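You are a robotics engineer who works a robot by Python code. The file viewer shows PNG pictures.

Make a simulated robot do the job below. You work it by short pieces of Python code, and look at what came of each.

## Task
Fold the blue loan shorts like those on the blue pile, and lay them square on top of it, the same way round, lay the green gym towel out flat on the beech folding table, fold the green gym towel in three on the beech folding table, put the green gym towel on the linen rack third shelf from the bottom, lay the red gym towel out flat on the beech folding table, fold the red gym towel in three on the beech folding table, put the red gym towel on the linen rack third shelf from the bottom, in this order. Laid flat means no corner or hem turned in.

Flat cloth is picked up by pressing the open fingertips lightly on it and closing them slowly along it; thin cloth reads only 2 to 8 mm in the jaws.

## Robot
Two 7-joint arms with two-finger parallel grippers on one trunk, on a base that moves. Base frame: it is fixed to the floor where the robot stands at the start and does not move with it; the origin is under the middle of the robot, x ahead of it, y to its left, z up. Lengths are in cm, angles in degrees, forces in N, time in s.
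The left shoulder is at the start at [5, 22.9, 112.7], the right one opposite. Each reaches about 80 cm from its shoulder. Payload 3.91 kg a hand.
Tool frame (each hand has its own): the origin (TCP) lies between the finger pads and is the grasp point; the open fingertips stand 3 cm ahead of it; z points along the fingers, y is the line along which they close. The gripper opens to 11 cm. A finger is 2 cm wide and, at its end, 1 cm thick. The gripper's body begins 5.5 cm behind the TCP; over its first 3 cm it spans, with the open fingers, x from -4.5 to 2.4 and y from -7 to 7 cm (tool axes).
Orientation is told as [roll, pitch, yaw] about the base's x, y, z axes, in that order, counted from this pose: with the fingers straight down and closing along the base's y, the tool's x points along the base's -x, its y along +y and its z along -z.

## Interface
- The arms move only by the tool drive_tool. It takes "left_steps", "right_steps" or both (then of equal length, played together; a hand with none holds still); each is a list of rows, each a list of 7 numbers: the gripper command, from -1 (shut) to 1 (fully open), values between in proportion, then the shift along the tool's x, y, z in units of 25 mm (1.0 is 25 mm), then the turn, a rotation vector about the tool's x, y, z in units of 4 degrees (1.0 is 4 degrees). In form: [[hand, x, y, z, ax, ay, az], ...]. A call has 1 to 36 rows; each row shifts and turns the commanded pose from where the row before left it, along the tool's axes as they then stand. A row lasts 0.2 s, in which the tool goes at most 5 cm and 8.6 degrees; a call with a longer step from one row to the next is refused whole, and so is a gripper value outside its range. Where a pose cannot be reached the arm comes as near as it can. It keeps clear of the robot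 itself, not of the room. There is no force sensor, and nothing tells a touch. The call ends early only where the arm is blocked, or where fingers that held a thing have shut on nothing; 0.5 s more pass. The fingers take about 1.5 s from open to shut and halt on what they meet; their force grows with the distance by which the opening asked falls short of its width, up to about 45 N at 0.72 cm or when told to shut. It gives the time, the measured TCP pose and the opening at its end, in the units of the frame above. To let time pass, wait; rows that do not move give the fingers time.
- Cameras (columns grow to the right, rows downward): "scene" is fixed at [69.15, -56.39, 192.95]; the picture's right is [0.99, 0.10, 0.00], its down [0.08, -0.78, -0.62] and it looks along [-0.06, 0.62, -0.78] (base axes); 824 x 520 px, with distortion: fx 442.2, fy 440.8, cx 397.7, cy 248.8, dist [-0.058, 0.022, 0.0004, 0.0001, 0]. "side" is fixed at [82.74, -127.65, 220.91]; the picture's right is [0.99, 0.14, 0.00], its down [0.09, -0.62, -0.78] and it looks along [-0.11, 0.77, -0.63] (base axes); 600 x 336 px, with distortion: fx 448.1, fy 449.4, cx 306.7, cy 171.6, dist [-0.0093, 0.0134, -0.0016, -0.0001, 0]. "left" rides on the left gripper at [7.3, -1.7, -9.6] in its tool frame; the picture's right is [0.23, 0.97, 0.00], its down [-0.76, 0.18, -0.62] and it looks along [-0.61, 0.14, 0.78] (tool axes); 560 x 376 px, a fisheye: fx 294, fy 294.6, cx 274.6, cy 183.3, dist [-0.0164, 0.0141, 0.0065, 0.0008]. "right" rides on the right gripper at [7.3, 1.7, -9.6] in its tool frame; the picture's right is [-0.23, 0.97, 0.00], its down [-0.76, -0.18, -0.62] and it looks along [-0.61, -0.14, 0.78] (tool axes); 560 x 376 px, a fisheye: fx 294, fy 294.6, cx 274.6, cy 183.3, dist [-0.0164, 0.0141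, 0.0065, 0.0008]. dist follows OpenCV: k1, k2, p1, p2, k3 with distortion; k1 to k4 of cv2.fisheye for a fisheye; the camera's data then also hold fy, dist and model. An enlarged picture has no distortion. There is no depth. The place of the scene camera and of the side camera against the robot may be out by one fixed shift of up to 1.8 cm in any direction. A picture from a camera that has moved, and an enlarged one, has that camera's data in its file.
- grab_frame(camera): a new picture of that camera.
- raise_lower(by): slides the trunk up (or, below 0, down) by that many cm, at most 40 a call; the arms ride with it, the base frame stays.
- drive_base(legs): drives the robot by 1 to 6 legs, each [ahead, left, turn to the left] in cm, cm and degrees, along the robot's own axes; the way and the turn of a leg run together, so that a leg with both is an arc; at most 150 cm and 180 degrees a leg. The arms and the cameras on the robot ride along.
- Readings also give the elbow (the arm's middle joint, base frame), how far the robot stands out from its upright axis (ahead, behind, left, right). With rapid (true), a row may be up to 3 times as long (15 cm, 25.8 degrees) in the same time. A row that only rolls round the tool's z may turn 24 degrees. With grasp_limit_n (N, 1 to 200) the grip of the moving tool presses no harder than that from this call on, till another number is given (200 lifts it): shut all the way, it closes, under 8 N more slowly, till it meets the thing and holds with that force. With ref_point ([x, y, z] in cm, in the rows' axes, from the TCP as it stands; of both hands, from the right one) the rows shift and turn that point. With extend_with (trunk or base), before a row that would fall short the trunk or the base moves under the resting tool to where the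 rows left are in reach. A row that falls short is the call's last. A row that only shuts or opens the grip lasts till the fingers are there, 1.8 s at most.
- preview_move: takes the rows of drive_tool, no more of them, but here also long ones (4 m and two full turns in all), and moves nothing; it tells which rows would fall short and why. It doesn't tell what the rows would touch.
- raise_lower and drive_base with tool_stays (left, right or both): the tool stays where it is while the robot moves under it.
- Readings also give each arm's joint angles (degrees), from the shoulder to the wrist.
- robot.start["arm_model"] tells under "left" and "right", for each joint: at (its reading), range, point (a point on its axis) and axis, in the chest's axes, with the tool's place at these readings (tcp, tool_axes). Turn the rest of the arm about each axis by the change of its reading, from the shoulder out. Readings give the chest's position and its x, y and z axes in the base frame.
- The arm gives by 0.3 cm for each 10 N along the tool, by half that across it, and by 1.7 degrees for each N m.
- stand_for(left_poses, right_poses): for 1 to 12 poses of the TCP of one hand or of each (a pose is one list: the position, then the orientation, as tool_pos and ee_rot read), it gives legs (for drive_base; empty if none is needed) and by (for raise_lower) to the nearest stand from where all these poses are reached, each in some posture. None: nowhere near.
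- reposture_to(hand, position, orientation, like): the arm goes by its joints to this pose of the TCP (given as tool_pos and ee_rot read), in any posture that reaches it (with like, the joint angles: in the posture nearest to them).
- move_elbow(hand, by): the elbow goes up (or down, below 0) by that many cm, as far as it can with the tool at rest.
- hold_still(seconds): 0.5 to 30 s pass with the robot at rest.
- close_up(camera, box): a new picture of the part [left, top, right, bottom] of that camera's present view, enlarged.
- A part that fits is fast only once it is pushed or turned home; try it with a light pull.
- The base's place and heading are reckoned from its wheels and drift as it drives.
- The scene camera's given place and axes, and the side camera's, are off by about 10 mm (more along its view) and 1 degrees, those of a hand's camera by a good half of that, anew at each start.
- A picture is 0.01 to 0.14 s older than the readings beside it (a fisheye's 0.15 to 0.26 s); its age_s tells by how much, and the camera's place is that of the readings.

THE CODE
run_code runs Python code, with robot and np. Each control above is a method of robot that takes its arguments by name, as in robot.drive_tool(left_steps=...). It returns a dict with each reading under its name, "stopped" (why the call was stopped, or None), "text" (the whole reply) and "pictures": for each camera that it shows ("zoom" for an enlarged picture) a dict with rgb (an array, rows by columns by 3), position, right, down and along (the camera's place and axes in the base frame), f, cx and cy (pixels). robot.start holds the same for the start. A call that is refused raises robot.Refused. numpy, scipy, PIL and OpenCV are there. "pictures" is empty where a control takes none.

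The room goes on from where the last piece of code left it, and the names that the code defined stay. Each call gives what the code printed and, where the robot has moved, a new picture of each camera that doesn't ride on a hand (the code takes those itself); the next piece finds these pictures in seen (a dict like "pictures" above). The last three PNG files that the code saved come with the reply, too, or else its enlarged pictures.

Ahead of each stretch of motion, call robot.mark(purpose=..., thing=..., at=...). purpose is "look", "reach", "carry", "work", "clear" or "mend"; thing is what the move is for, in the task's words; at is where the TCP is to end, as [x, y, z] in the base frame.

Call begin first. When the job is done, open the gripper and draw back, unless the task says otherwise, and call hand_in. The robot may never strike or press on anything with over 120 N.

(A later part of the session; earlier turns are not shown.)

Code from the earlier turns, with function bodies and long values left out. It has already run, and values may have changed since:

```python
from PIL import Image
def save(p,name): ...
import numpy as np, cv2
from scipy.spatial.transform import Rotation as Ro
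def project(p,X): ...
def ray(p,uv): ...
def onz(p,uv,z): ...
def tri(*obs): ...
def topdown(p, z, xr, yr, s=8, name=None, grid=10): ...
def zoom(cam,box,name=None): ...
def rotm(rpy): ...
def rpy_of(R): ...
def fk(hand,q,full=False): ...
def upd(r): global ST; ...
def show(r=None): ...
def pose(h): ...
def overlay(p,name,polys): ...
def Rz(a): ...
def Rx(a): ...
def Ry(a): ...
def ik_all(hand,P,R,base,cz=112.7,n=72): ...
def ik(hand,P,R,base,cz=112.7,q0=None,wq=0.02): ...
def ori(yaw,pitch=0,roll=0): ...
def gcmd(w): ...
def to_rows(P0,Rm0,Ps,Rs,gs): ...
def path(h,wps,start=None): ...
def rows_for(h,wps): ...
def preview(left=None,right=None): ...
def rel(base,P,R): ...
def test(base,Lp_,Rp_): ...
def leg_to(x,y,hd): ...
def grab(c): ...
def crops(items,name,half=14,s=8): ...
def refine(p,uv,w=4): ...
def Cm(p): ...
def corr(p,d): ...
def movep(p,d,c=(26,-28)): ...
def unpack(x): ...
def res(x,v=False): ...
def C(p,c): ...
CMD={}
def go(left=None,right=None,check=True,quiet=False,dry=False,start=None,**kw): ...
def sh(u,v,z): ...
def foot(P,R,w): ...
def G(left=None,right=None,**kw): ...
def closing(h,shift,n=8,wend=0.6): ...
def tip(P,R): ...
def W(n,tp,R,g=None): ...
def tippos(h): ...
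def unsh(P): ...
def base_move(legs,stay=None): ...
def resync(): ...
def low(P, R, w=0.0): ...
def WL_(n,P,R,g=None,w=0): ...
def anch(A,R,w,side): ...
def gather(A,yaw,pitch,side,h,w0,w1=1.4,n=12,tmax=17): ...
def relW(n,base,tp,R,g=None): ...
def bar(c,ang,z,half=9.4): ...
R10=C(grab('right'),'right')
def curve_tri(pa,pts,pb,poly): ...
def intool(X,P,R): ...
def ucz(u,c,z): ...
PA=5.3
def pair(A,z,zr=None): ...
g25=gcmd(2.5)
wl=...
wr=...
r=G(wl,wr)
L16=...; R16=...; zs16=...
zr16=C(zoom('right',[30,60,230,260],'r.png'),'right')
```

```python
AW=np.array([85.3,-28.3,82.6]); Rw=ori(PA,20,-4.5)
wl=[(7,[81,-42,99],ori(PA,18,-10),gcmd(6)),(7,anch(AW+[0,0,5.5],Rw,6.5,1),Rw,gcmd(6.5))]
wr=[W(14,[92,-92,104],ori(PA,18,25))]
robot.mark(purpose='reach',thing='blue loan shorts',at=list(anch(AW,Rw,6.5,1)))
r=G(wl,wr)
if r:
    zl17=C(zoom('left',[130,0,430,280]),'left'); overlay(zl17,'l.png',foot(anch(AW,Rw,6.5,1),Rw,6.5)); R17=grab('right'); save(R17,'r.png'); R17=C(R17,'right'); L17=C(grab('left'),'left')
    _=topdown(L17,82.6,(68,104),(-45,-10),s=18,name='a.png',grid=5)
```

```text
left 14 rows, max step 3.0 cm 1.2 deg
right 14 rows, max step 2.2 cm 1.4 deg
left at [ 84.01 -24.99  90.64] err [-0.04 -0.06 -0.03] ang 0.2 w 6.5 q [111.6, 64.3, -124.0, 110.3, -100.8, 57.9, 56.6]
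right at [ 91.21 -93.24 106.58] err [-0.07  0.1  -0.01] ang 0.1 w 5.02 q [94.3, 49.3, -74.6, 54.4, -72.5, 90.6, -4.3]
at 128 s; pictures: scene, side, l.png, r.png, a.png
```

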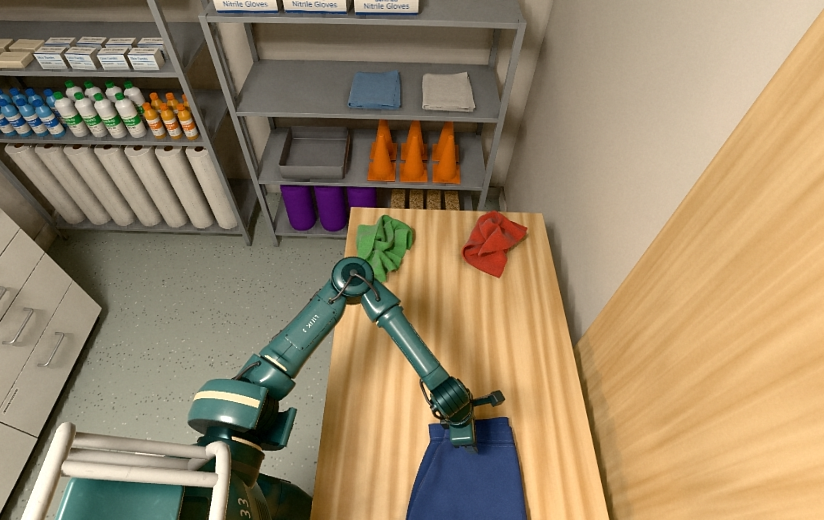

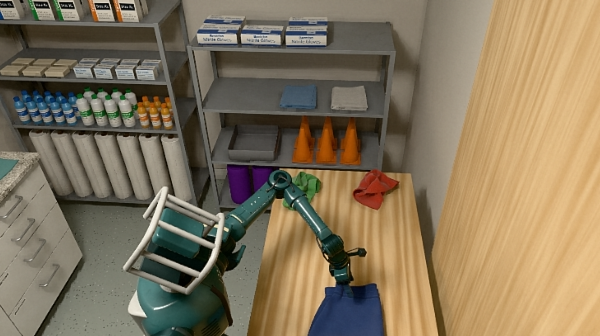

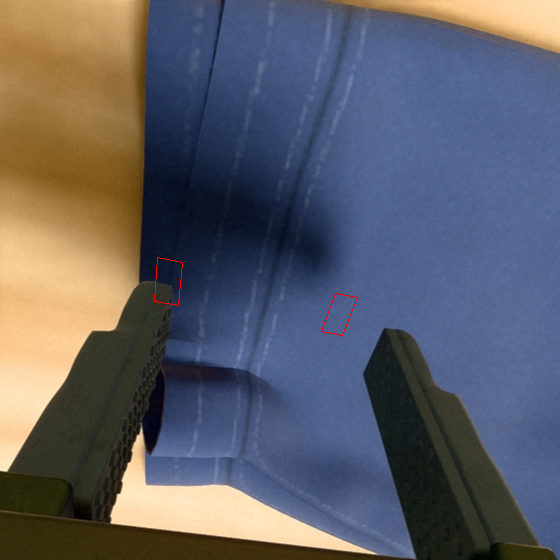

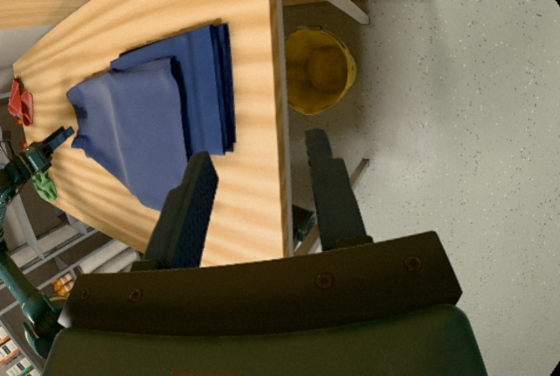

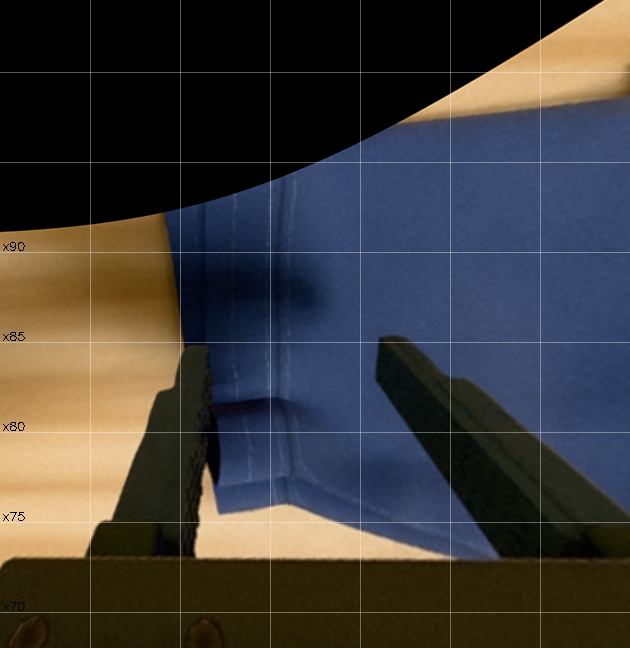

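```python
YW=7.0; AW=np.array([85.7,-26.0,82.8]); Rw=ori(YW,20,-4.2)
Lh=grab('left')
r=G([(3,anch(AW+[0,0,1.2],Rw,6.5,1),Rw),(3,anch(AW,Rw,6.5,1),Rw)])
h='left'; print(np.degrees(Ro.from_matrix(CMD[h][1].T@pose(h)[1]).as_rotvec()).round(2))
zoom('left',[150,60,410,260],'l.png'); zoom('right',[50,105,110,165],'r.png')
```

```text
left 6 rows, max step 2.1 cm 0.6 deg
left at [ 84.29 -22.71  85.43] err [-0.05 -0.03  0.04] ang 0.3 w 6.5 q [100.4, 65.5, -121.0, 106.3, -107.3, 52.9, 57.0]
[-0.17 -0.11  0.18]
at 130 s; pictures: scene, side, l.png, r.png
```

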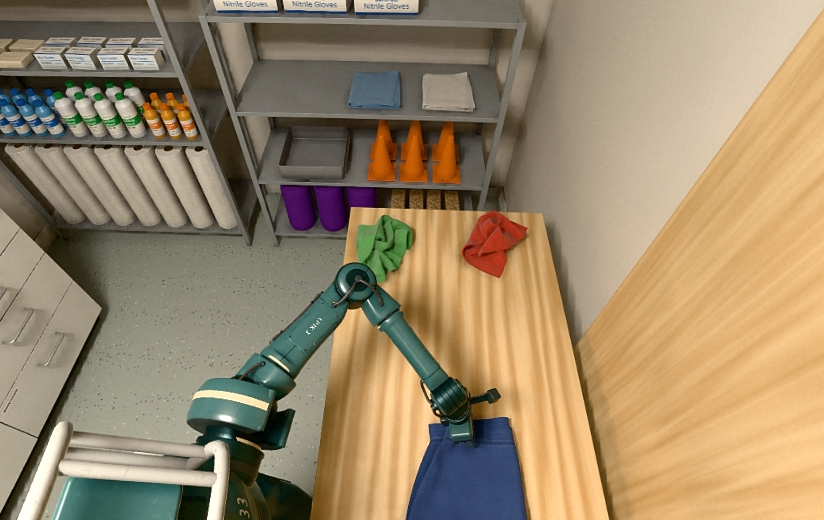

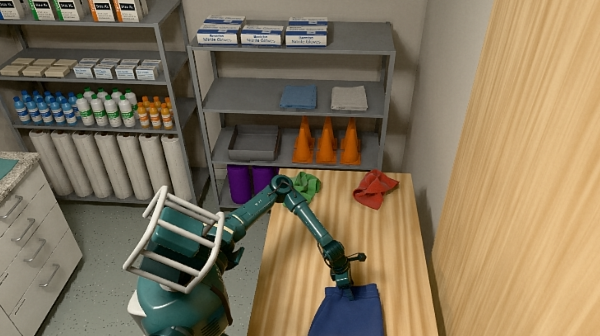

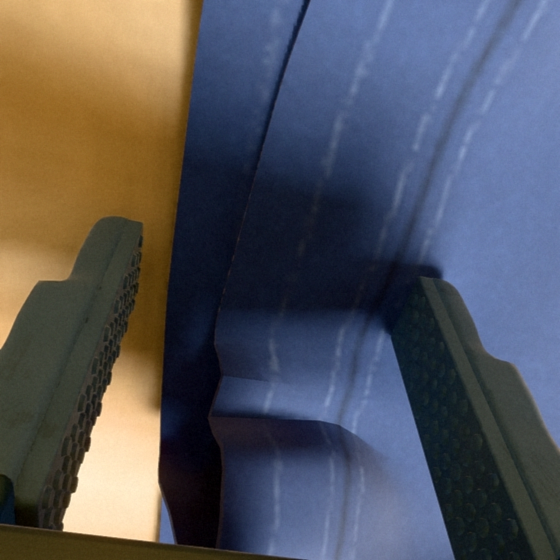

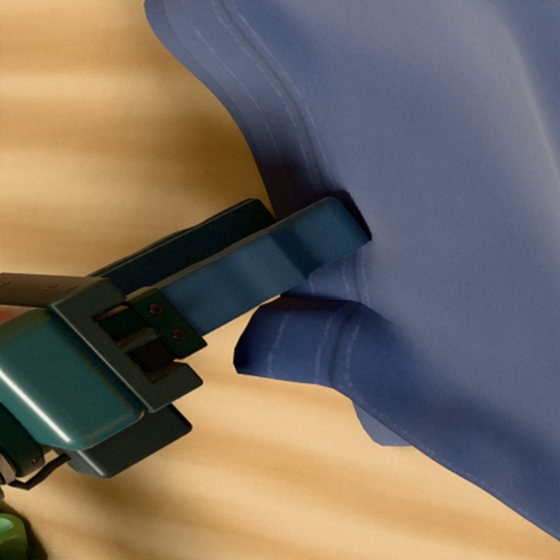

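```python
AW[2]=82.45; Rw=ori(YW,20,-5.2)
r=G([(2,anch(AW,Rw,6.5,1),Rw)])
h='left'; print(np.degrees(Ro.from_matrix(CMD[h][1].T@pose(h)[1]).as_rotvec()).round(2))
zoom('left',[150,60,410,260],'l.png'); zoom('scene',[435,405,495,465],'r.png')
```

```text
left 2 rows, max step 0.2 cm 0.5 deg
left at [ 84.27 -22.69  85.45] err [-0.09 -0.06  0.47] ang 0.5 w 6.5 q [100.2, 65.9, -120.8, 106.3, -107.5, 52.2, 57.0]
[0.4  0.3  0.03]
at 131 s; pictures: scene, side, l.png, r.png
```

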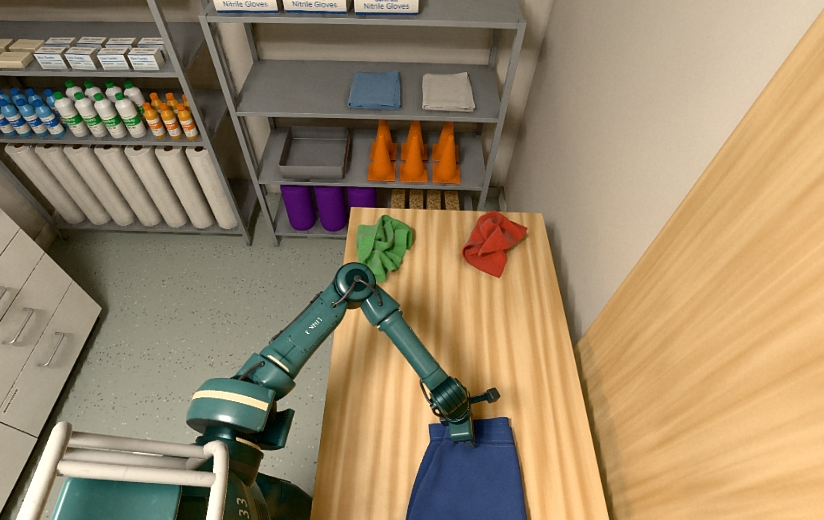

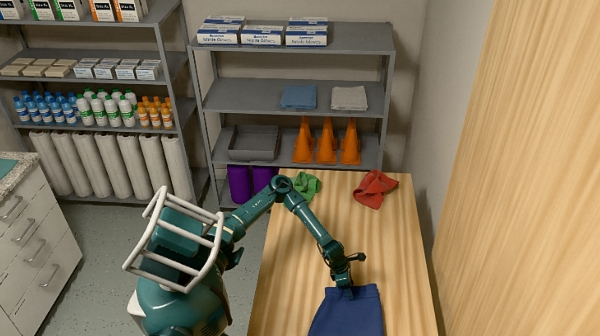

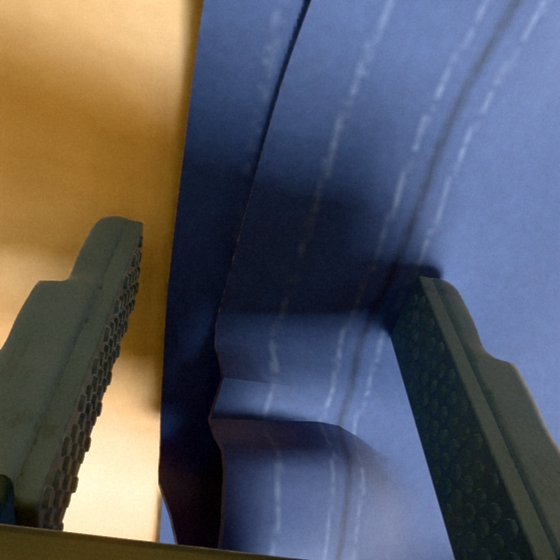

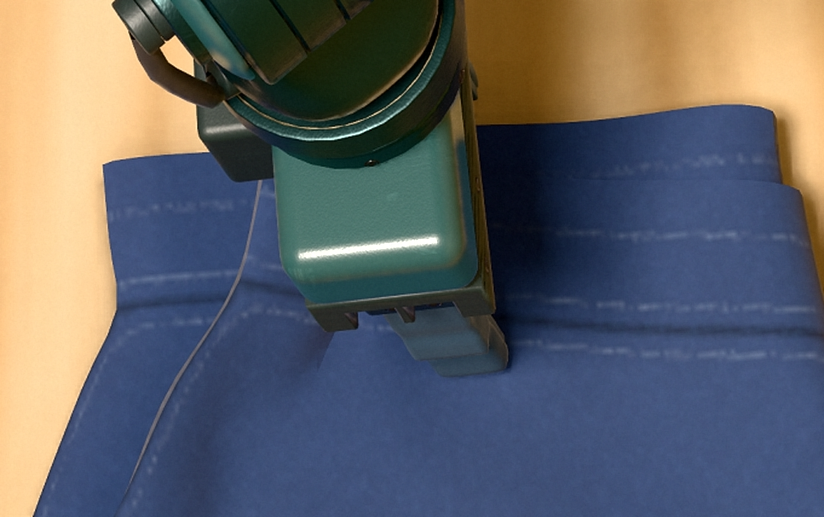

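```python
AW[2]=82.48
robot.mark(purpose='reach',thing='blue loan shorts',at=list(AW+[-1,0,3]))
r=G(gather(AW,YW,20,1,.38,6.5,w1=1.2,n=12,tmax=10))
zoom('left',[170,60,390,240],'l.png'); zoom('scene',[420,400,520,470],'z1.png'); zoom('right',[50,95,130,175],'r.png')
```

```text
left 15 rows, max step 0.2 cm 1.3 deg
left at [ 84.57 -25.07  85.48] err [-0.03 -0.05  0.32] ang 0.4 w 1.04 q [98.3, 65.3, -118.8, 106.4, -104.6, 48.4, 55.6]
at 134 s; pictures: scene, side, l.png, z1.png, r.png
```

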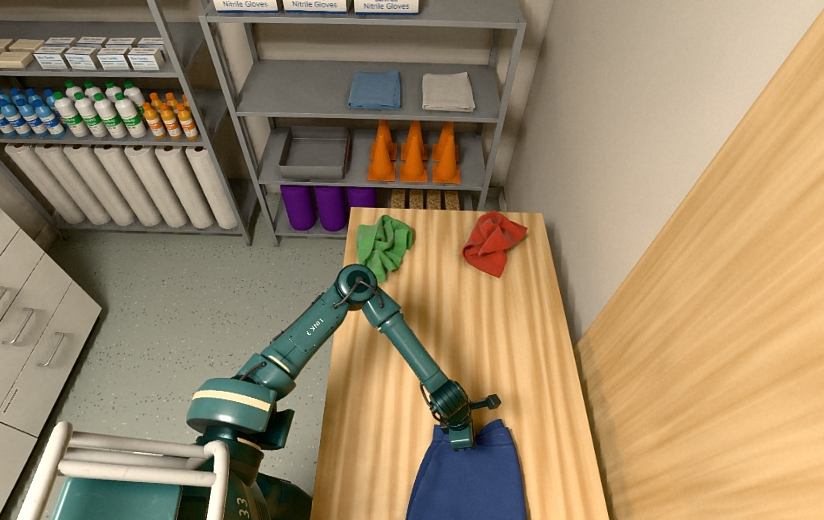

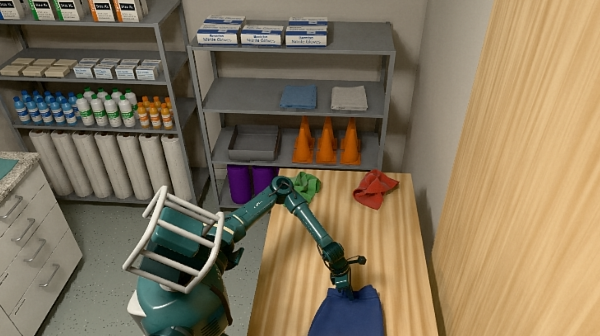

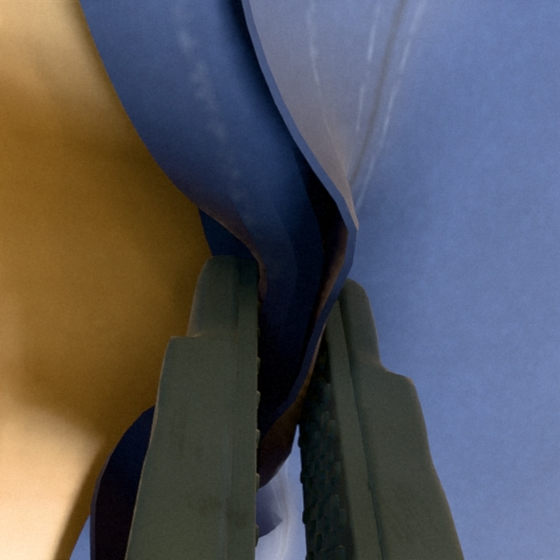

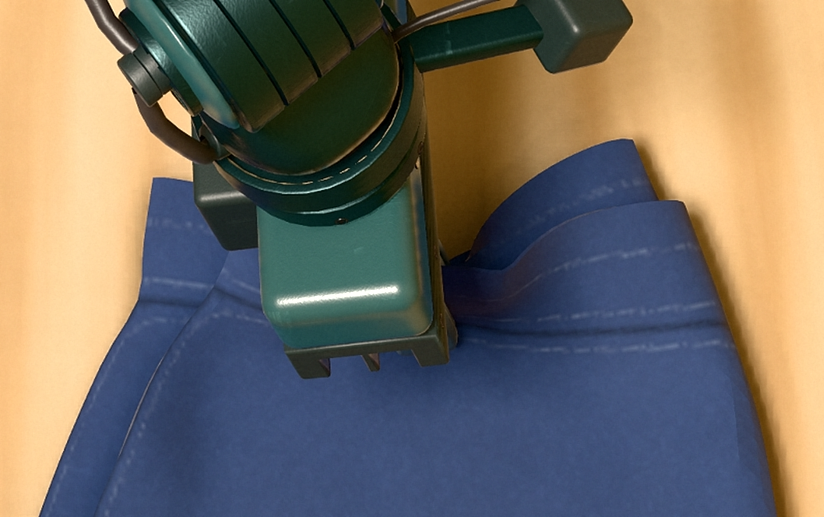

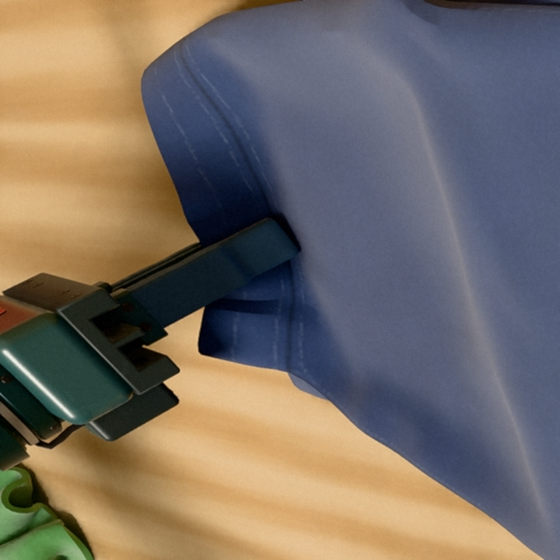

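```python
wl=[W(3,[85.7,-26.3,86],ori(YW,20,-15)),W(4,[86.3,-30.5,94],ori(YW,20,-22))]
robot.mark(purpose='work',thing='blue loan shorts',at=[89,-67,90])
r=G(wl)
zoom('left',[130,20,430,260],'l.png'); zoom('scene',[390,380,560,510],'z1.png'); zoom('right',[20,30,200,210],'r.png')
```

```text
left 7 rows, max step 2.7 cm 1.8 deg
left at [ 85.17 -29.57  96.54] err [-0.05 -0.07 -0.07] ang 0.1 w 0.67 q [109.8, 66.4, -112.8, 108.3, -84.3, 54.0, 46.6]
at 136 s; pictures: scene, side, l.png, z1.png, r.png
```

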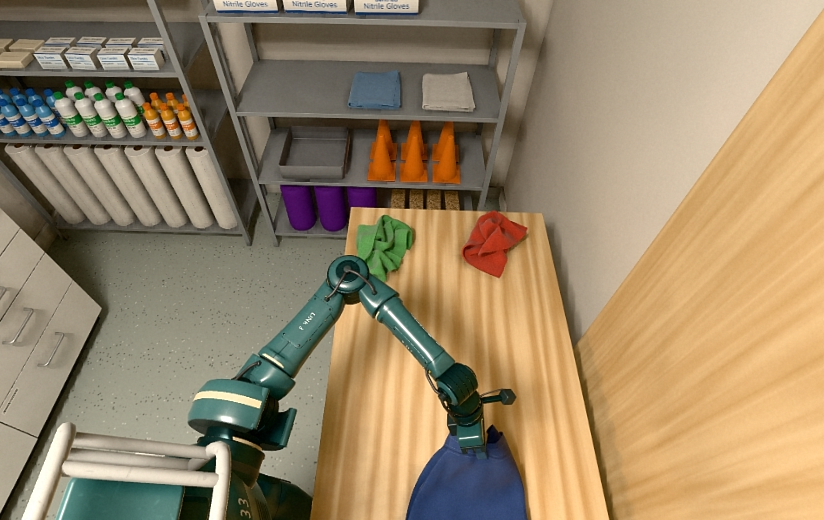

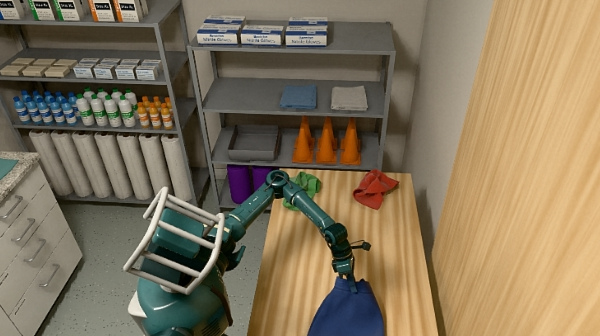

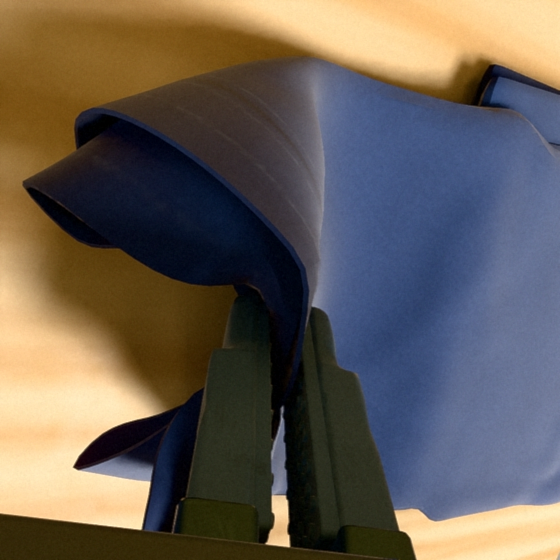

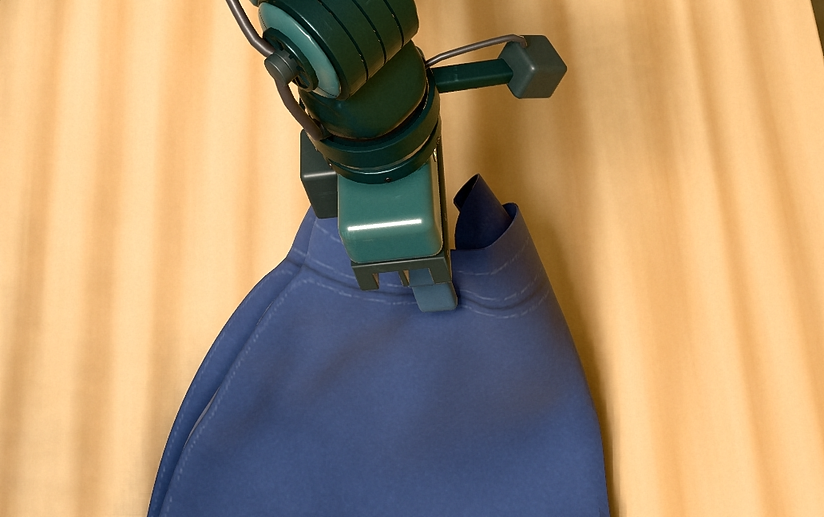

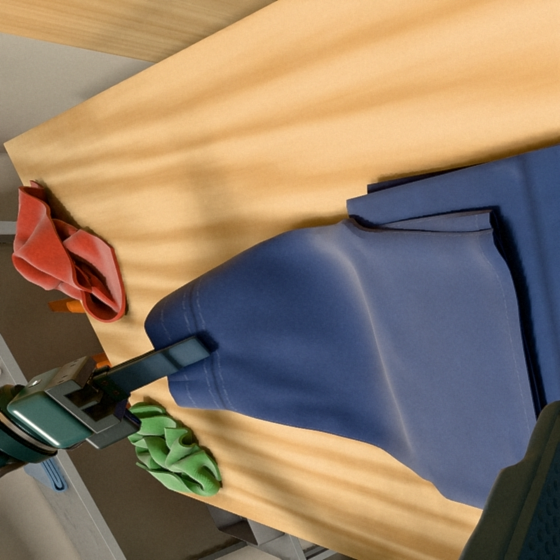

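```python
wl=[W(4,[87,-38.5,101.5],ori(YW,20,-20)),W(4,[87.9,-47.5,104],ori(YW-.5,20,-12)),W(4,[88.8,-57,101],ori(YW-1,20,-3)),W(4,[89.6,-64,94],ori(PA,20,6)),W(4,[90,-66.5,89],ori(PA,20,12))]
r=G(wl)
if r: zoom('left',[80,0,480,300],'l.png'); R18=grab('right'); save(R18,'r.png'); R18=C(R18,'right'); zr18=C(zoom('right',[90,10,270,230],'z1.png'),'right')
```

```text
left 20 rows, max step 3.1 cm 2.2 deg
left at [ 88.98 -67.24  91.76] err [-0.08 -0.03  0.  ] ang 0.4 w 0.67 q [93.6, -23.2, -109.5, 36.9, -94.0, 84.1, 71.8]
at 141 s; pictures: scene, side, l.png, r.png, z1.png
```

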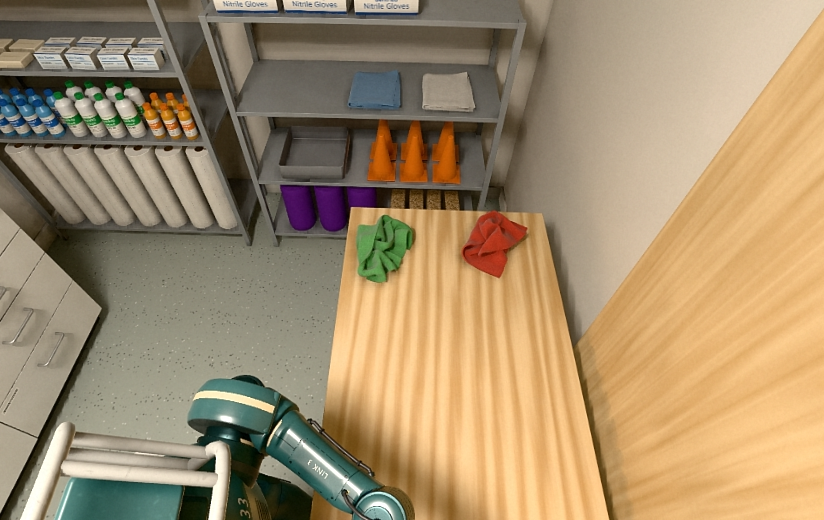

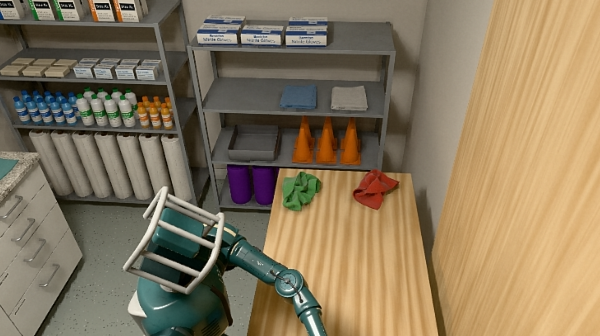

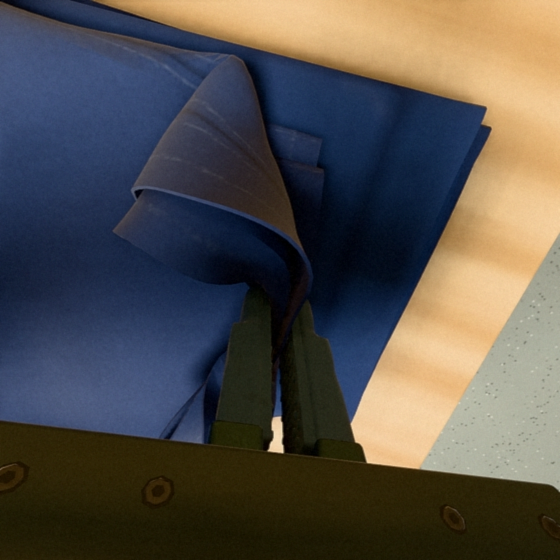

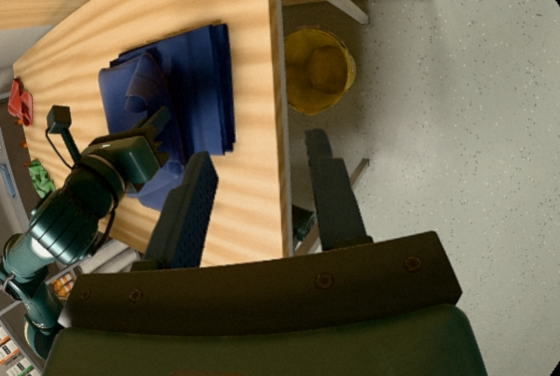

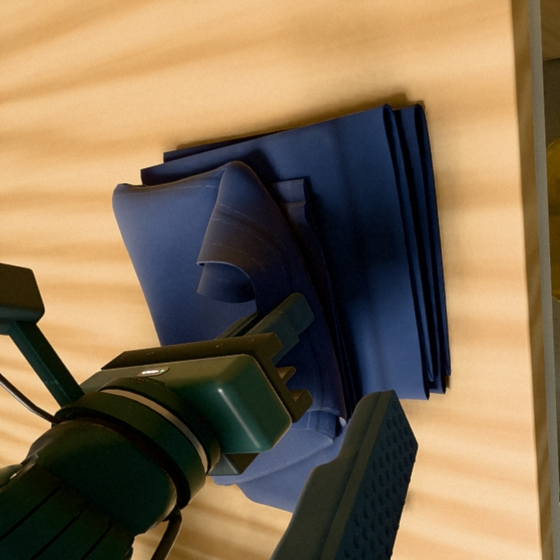

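```python
g4=gcmd(4)
wl=[WL_(3,[90,-66.3,87.6],ori(PA,20,5),g4,w=4),WL_(8,[90.8,-75.5,87.3],ori(PA,22,-14),g4,w=4),WL_(6,[86,-66,100],ori(PA,20,-20),gcmd(.4))]
robot.mark(purpose='clear',thing='blue loan shorts',at=list(wl[-1][1]))
r=G(wl)
if r: L19=grab('left'); save(L19,'l.png'); L19=C(L19,'left'); R19=C(grab('right'),'right'); zr19=C(zoom('right',[90,10,270,230],'z1.png'),'right'); _=topdown(L19,87,(62,110),(-85,-35),s=13,name='a.png',grid=5)
```

```text
left 17 rows, max step 4.1 cm 2.4 deg
left at [ 84.84 -65.09 103.25] err [-0.11 -0.02  0.03] ang 0.4 w 0.38 q [105.0, 8.6, -95.4, 84.7, -93.2, 66.2, 84.6]
at 145 s; pictures: scene, side, l.png, z1.png, a.png
```

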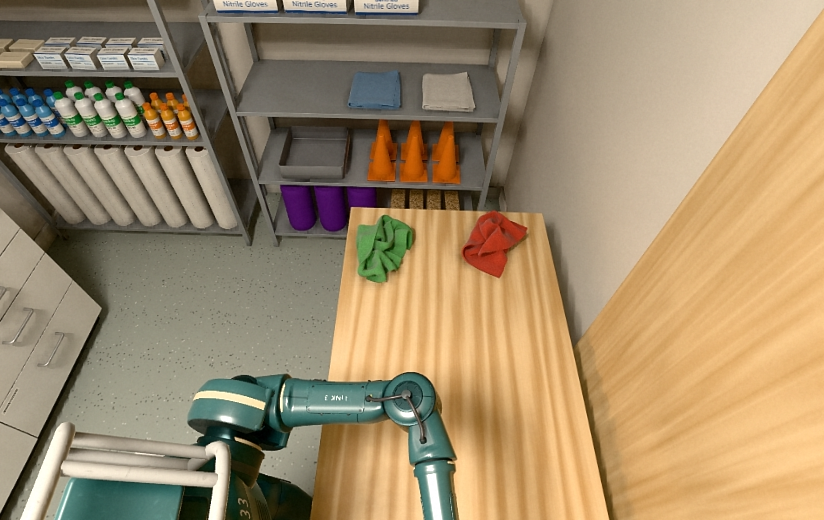

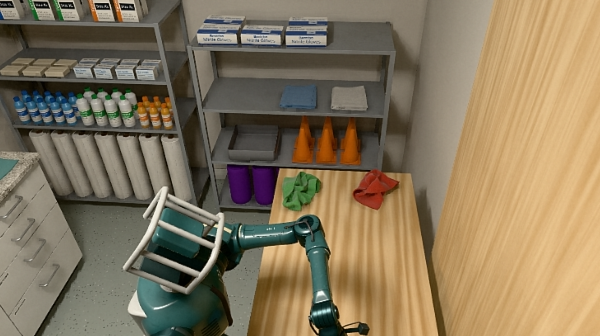

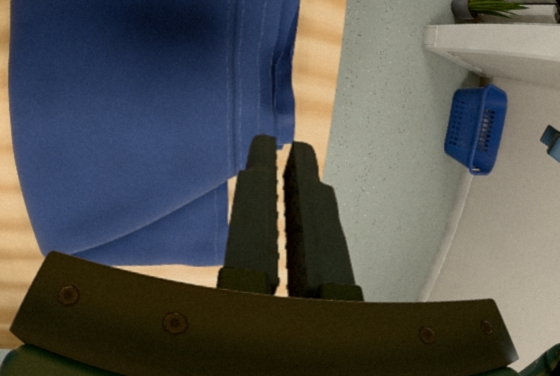

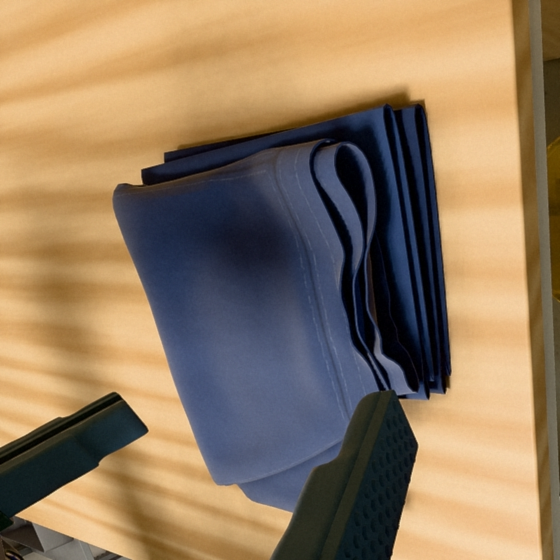

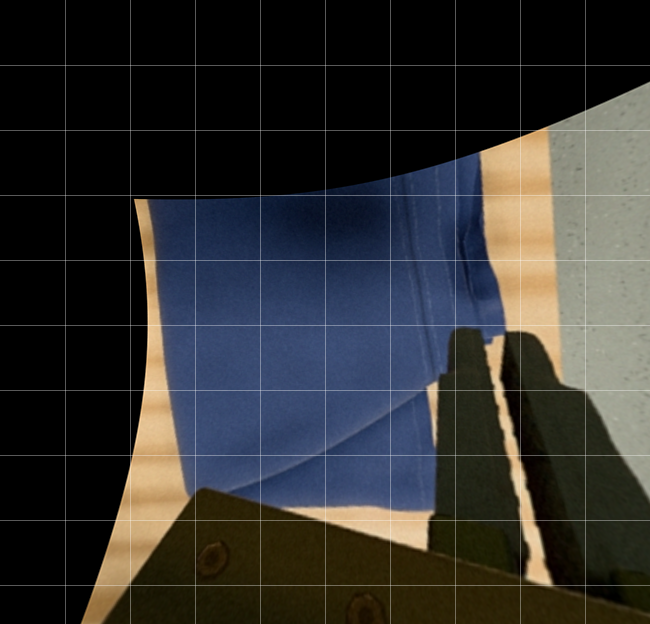

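```python
zl19=C(zoom('left',[180,0,340,190],'l.png'),'left'); zb=C(zoom('right',[160,10,250,170],'r.png'),'right')
_=topdown(zr19,86.5,(62,110),(-85,-35),s=13,name='a.png',grid=5)
print('fold far',onz(zr19,(117,190),86.3),'fold near',onz(zr19,(217,483),86.3),onz(L19,(46,252),86.3))
print('waist far top layer',onz(zr19,(325,140),87),'inner',onz(zr19,(360,145),87))
```

```text
fold far [[ 97.35517095 -46.11953651  86.3       ]] fold near [[ 71.27096572 -49.43463316  86.3       ]] [[ 71.83964675 -49.57791206  86.3       ]]
waist far top layer [[100.02204827 -70.28734926  87.        ]] inner [[ 99.66597758 -73.00695256  87.        ]]
at 145 s; pictures: l.png, r.png, a.png
```

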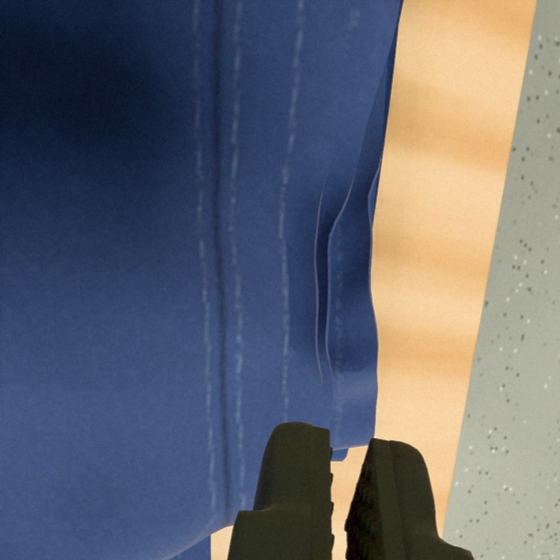

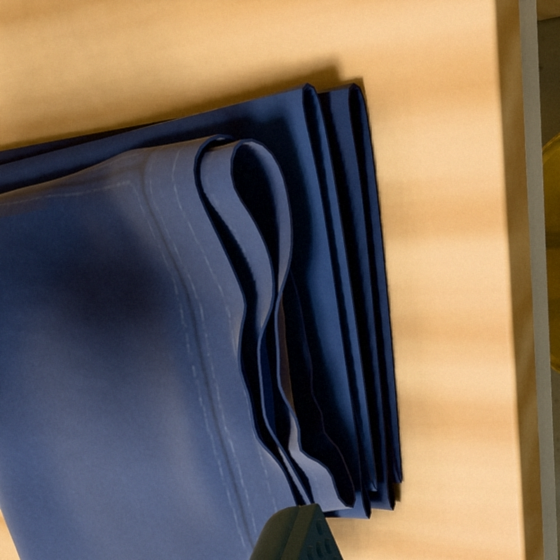

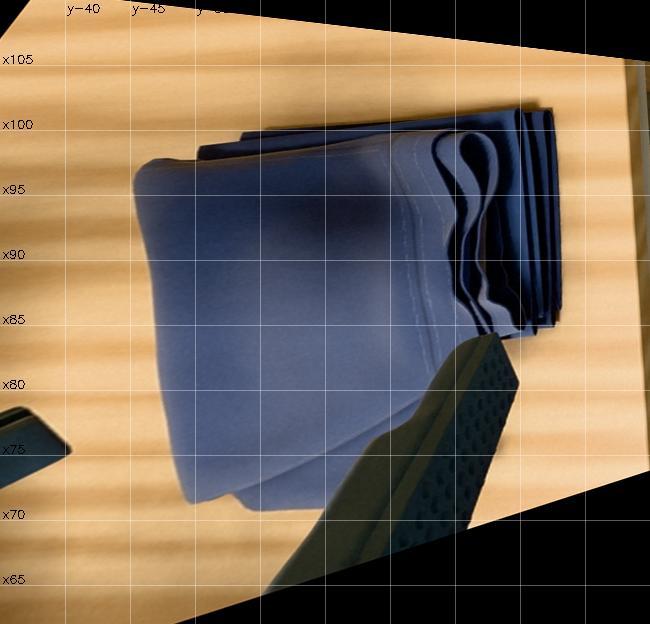

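```python
zk=C(zoom('scene',[190,0,540,250],'z1.png'),'scene')
def upcrop(p,box,s,name):
    im=np.ascontiguousarray(p['rgb']).astype(np.uint8)[box[1]:box[3],box[0]:box[2]]
    Image.fromarray(cv2.resize(im,None,fx=s,fy=s,interpolation=cv2.INTER_CUBIC)).save(name)
upcrop(R10,[70,0,300,280],3.5,'a.png')
zg=C(zoom('scene',[340,200,430,295],'z2.png'),'scene')
```

```text
at 145 s; pictures: z1.png, a.png, z2.png
```

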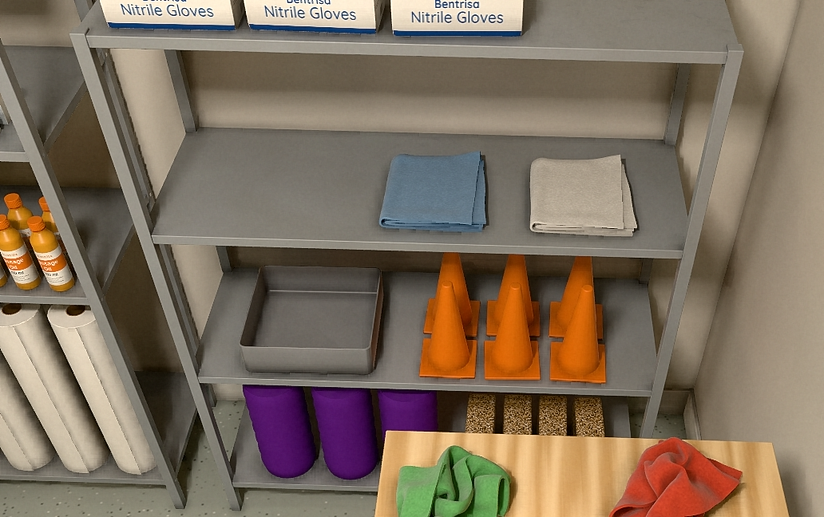

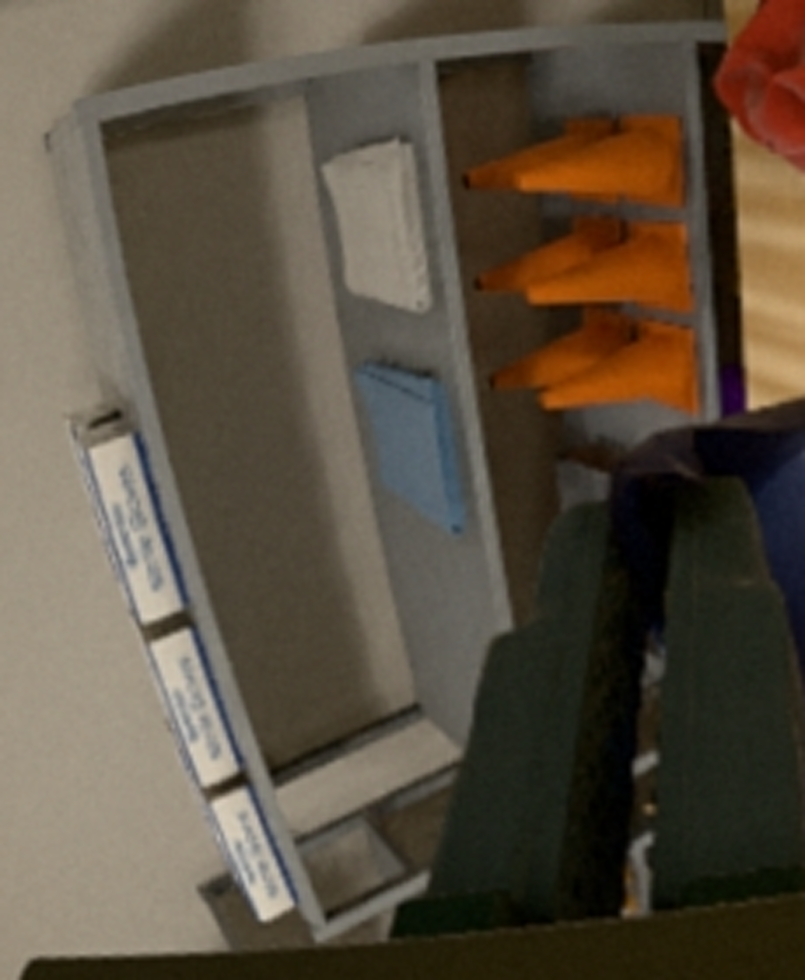

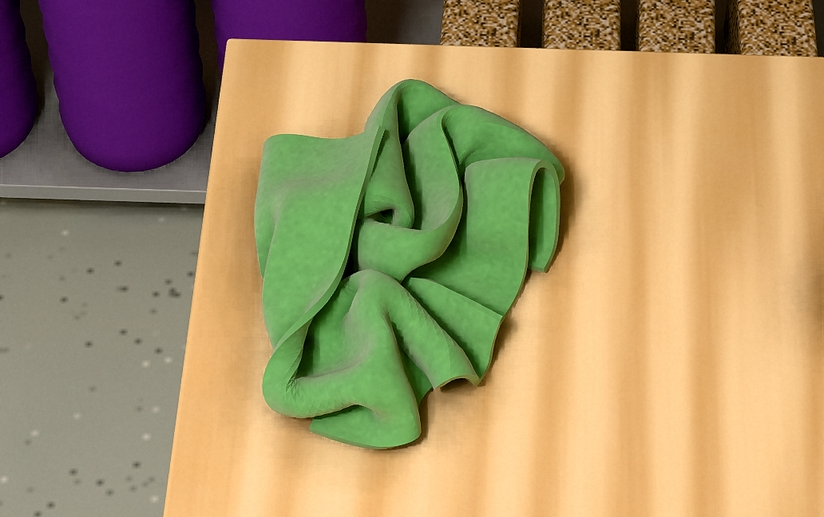

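```python
def rc(x,y): return (70+(x+.5)/3.5-.5,(y+.5)/3.5-.5)
for n,a,b in[('s3 FR top',(419,62),(683,250)),('s4 FR top',(83,110),(727,52)),('s2 FR',(686,42),(654,390)),('blue FL',(458,532),(379,228)),('blue BR',(362,366),(484,152)),('grey FR',(408,140),(634,235)),('s3 BL',(416,706),(198,127)),('s4 FL',(312,940),(73,36)),('s3 BR',(304,92),(666,140))]:
    print(n,tri((R10,rc(*a)),(zk,b)))
print('post foot',onz(zk,(236,508),0))
zr_=C(zoom('scene',[450,200,540,285],'z1.png'),'scene'); zg2=C(zoom('side',[275,162,330,217],'z2.png'),'side')
```

```text
s3 FR top (array([95.07, 96.65, 86.98]), [0.51, 0.51])
s4 FR top (array([ 96.25, 101.16, 123.34]), [0.12, 0.12])
s2 FR (array([94.89, 92.21, 52.85]), [0.77, 0.77])
blue FL (array([35.37, 96.46, 88.32]), [0.35, 0.35])
blue BR (array([ 52.85, 124.28,  88.47]), [1.09, 1.09])
grey FR (array([ 85.69, 100.52,  87.21]), [0.26, 0.26])
s3 BL (array([-11.52, 129.05,  88.09]), [0.42, 0.42])
s4 FL (array([-10.95,  89.18, 125.74]), [0.33, 0.33])
s3 BR (array([ 92.92, 138.3 ,  86.49]), [0.76, 0.76])
post foot [[-10.68375429  90.26453271   0.        ]]
at 145 s; pictures: z1.png, z2.png
```

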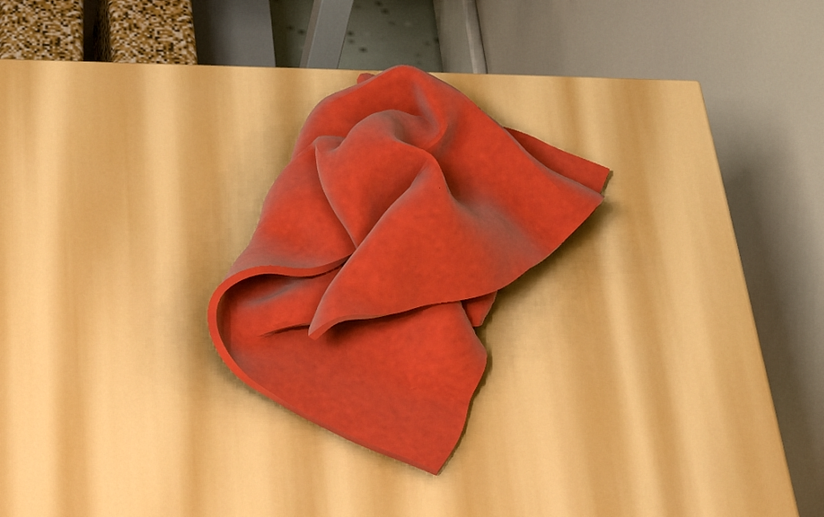

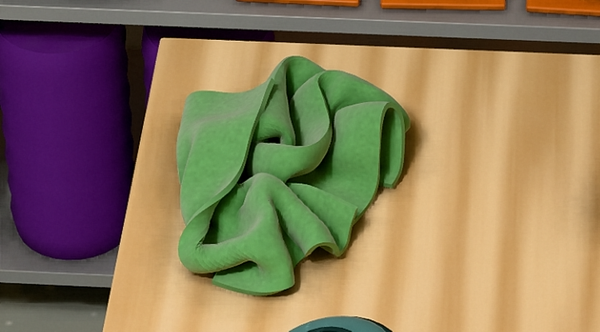

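```python
robot.mark(purpose='reach',thing='green gym towel',at=[73,14,103])
r=base_move([leg_to(21,6,18)])
L20=grab('left'); save(L20,'l.png'); L20=C(L20,'left'); R20=grab('right'); save(R20,'r.png'); R20=C(R20,'right')
print(onz(zg,[(545,270),(310,428),(385,128),(268,135)],82.3).round(1))
```

```text
base [21.53, 5.3, 18.9] stopped None t 151.0 L [72.77, 14.14, 103.21] R [89.27, -9.54, 106.54] 0.38 5.02
[[65.6 30.8 82.3]
 [53.5 18.4 82.3]
 [55.  40.8 82.3]
 [48.  39.5 82.3]]
at 151 s; pictures: scene, side, l.png, r.png
```

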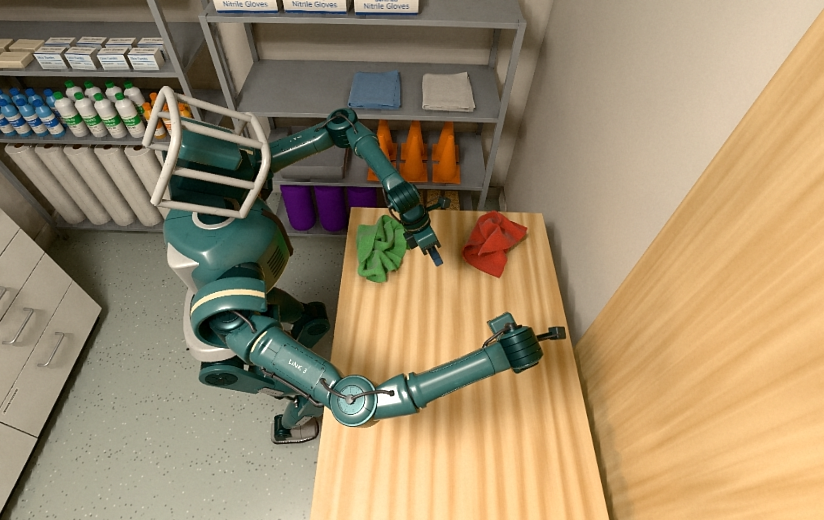

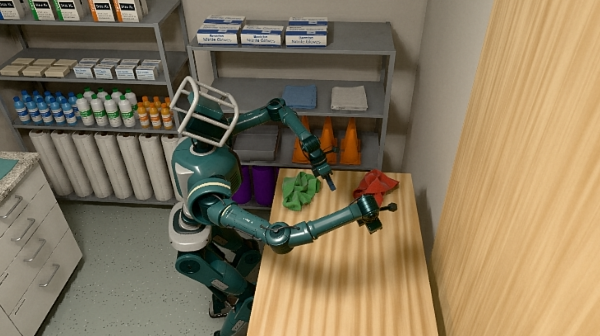

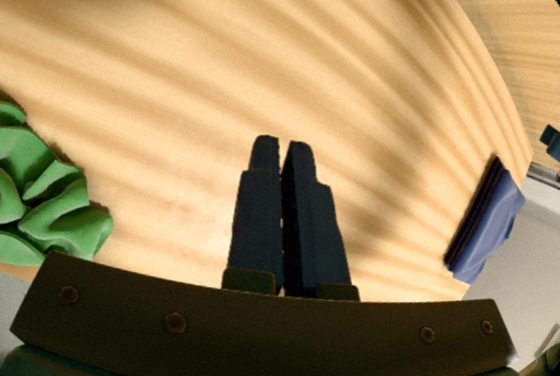

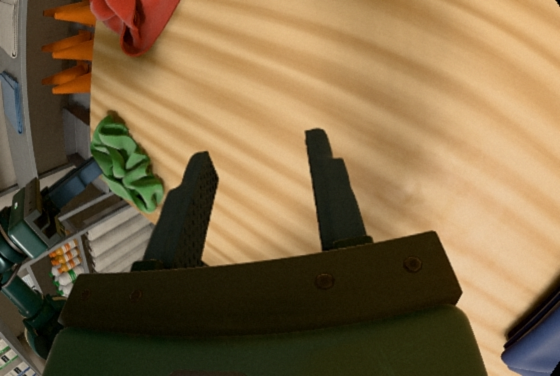

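```python
zl20=C(zoom('left',[0,90,130,270],'l.png'),'left'); zr20=C(zoom('right',[80,105,175,220],'r.png'),'right'); zg=C(zoom('scene',[350,208,420,288],'z1.png'),'scene')
```

```text
at 151 s; pictures: l.png, r.png, z1.png
```

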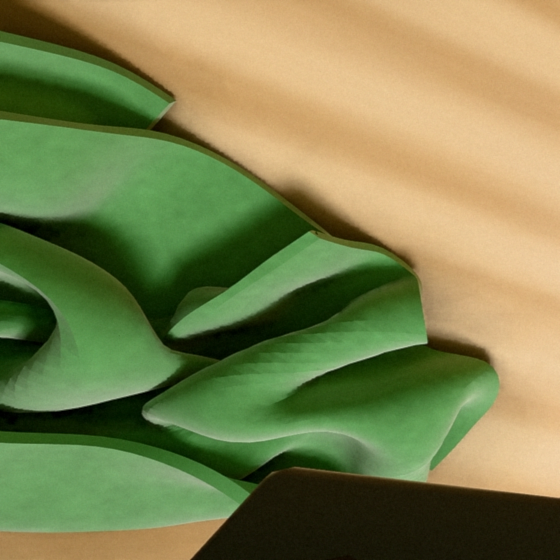

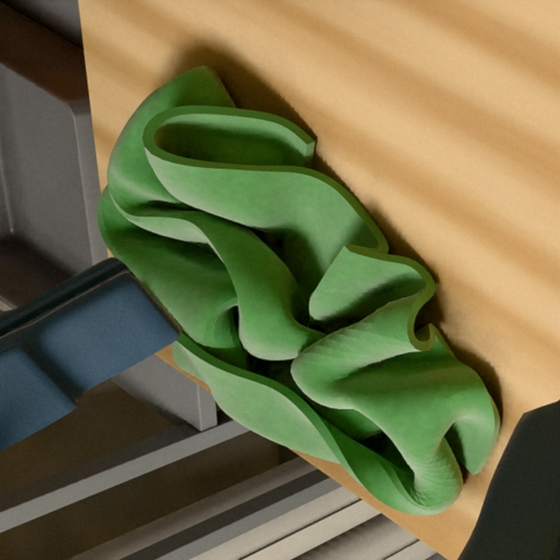

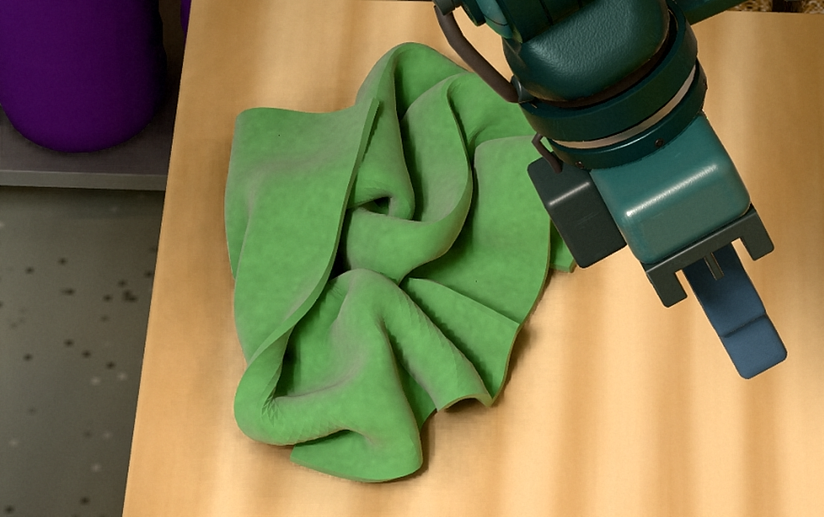

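```python
print('K1',tri((zl20,(176,101)),(zr20,(316,140))),tri((zl20,(176,101)),(zg,(573,270))))
print('second edge',tri((zl20,(151,129)),(zr20,(312,166))))
print('rim'); curve_tri(zl20,[(140,78),(100,60),(50,42),(3,30)],zr20,[(316,140),(295,124),(270,114),(240,108),(200,106),(170,110),(150,122),(143,140)])
print('upper rim'); curve_tri(zl20,[(5,113),(80,123),(160,133),(240,168),(325,232)],zr20,[(143,140),(150,152),(180,160),(240,166),(300,166),(330,178),(360,208),(387,245)])
# drift of the fixed cameras against the present odometry
print('table corner',onz(C(seen['scene'],'scene'),(350.5,206.5),81.5) if 'scene' in seen else None, onz(zr20,[(80,0),(95,175)],81.6))
```

```text
K1 (array([65.4 , 31.01, 81.35]), [0.0, 0.0]) (array([65.74, 30.59, 82.56]), [0.0, 0.0])
second edge (array([64.02, 31.23, 81.38]), [0.11, 0.11])
rim
(140, 78) [297. 125.] (array([65.77, 31.9 , 81.67]), [0.0, 0.0])
(100, 60) [275. 116.] (array([65.96, 32.67, 82.18]), [0.0, 0.0])
(50, 42) [247. 109.] (array([66.12, 33.39, 83.06]), [0.0, 0.0])
(3, 30) [221. 107.] (array([66.15, 33.9 , 83.93]), [0.0, 0.0])
upper rim
(5, 113) [210. 163.] (array([64.28, 32.64, 85.33]), [0.0, 0.0])
(80, 123) [244. 166.] (array([64.48, 31.6 , 84.48]), [0.0, 0.0])
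(160, 133) [300. 166.] (array([64.41, 30.71, 82.35]), [0.0, 0.0])
(240, 168) [343. 191.] (array([64.04, 28.7 , 81.7 ]), [0.0, 0.0])
(325, 232) [387. 245.] (array([62.77, 25.69, 81.67]), [0.01, 0.01])
table corner [[43.85067786 48.14054605 81.5       ]] [[64.51118217 47.73164281 81.6       ]
 [54.39118343 47.63598113 81.6       ]]
at 151 s; pictures: none, as the robot has not moved
```

```python
Rg=ori(-90,8,0)
wl=[W(7,[69.5,24,98],ori(-40,12,-8),gcmd(2)),W(7,[66.6,31.6,92],Rg,gcmd(3.5))]
wr=[W(14,[72,-12,104],ori(10,30,25),gcmd(6))]
robot.mark(purpose='reach',thing='green gym towel',at=[66.5,32,85])
r=G(wl,wr)
if r:
    zl21=C(zoom('left',[150,30,410,250],'l.png'),'left'); L21=C(grab('left'),'left'); R21=grab('right'); save(R21,'r.png'); R21=C(R21,'right')
```

```text
left 14 rows, max step 1.8 cm 9.4 deg
right 14 rows, max step 1.3 cm 1.5 deg
Traceback (most recent call last):
  File "code74", line 6, in <module>
    r=G(wl,wr)
  File "code21", line 3, in G
    def G(left=None,right=None,**kw): return go(left,right,start=CMD.copy(),**kw)
                                             ~~^^^^^^^^^^^^^^^^^^^^^^^^^^^^^^^^^^
  File "code17", line 16, in go
    r=robot.drive_tool(**a,**kw); upd(r)
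Refused: row 1 steps farther than a row can; nothing moved
at 151 s; pictures: scene, side
```

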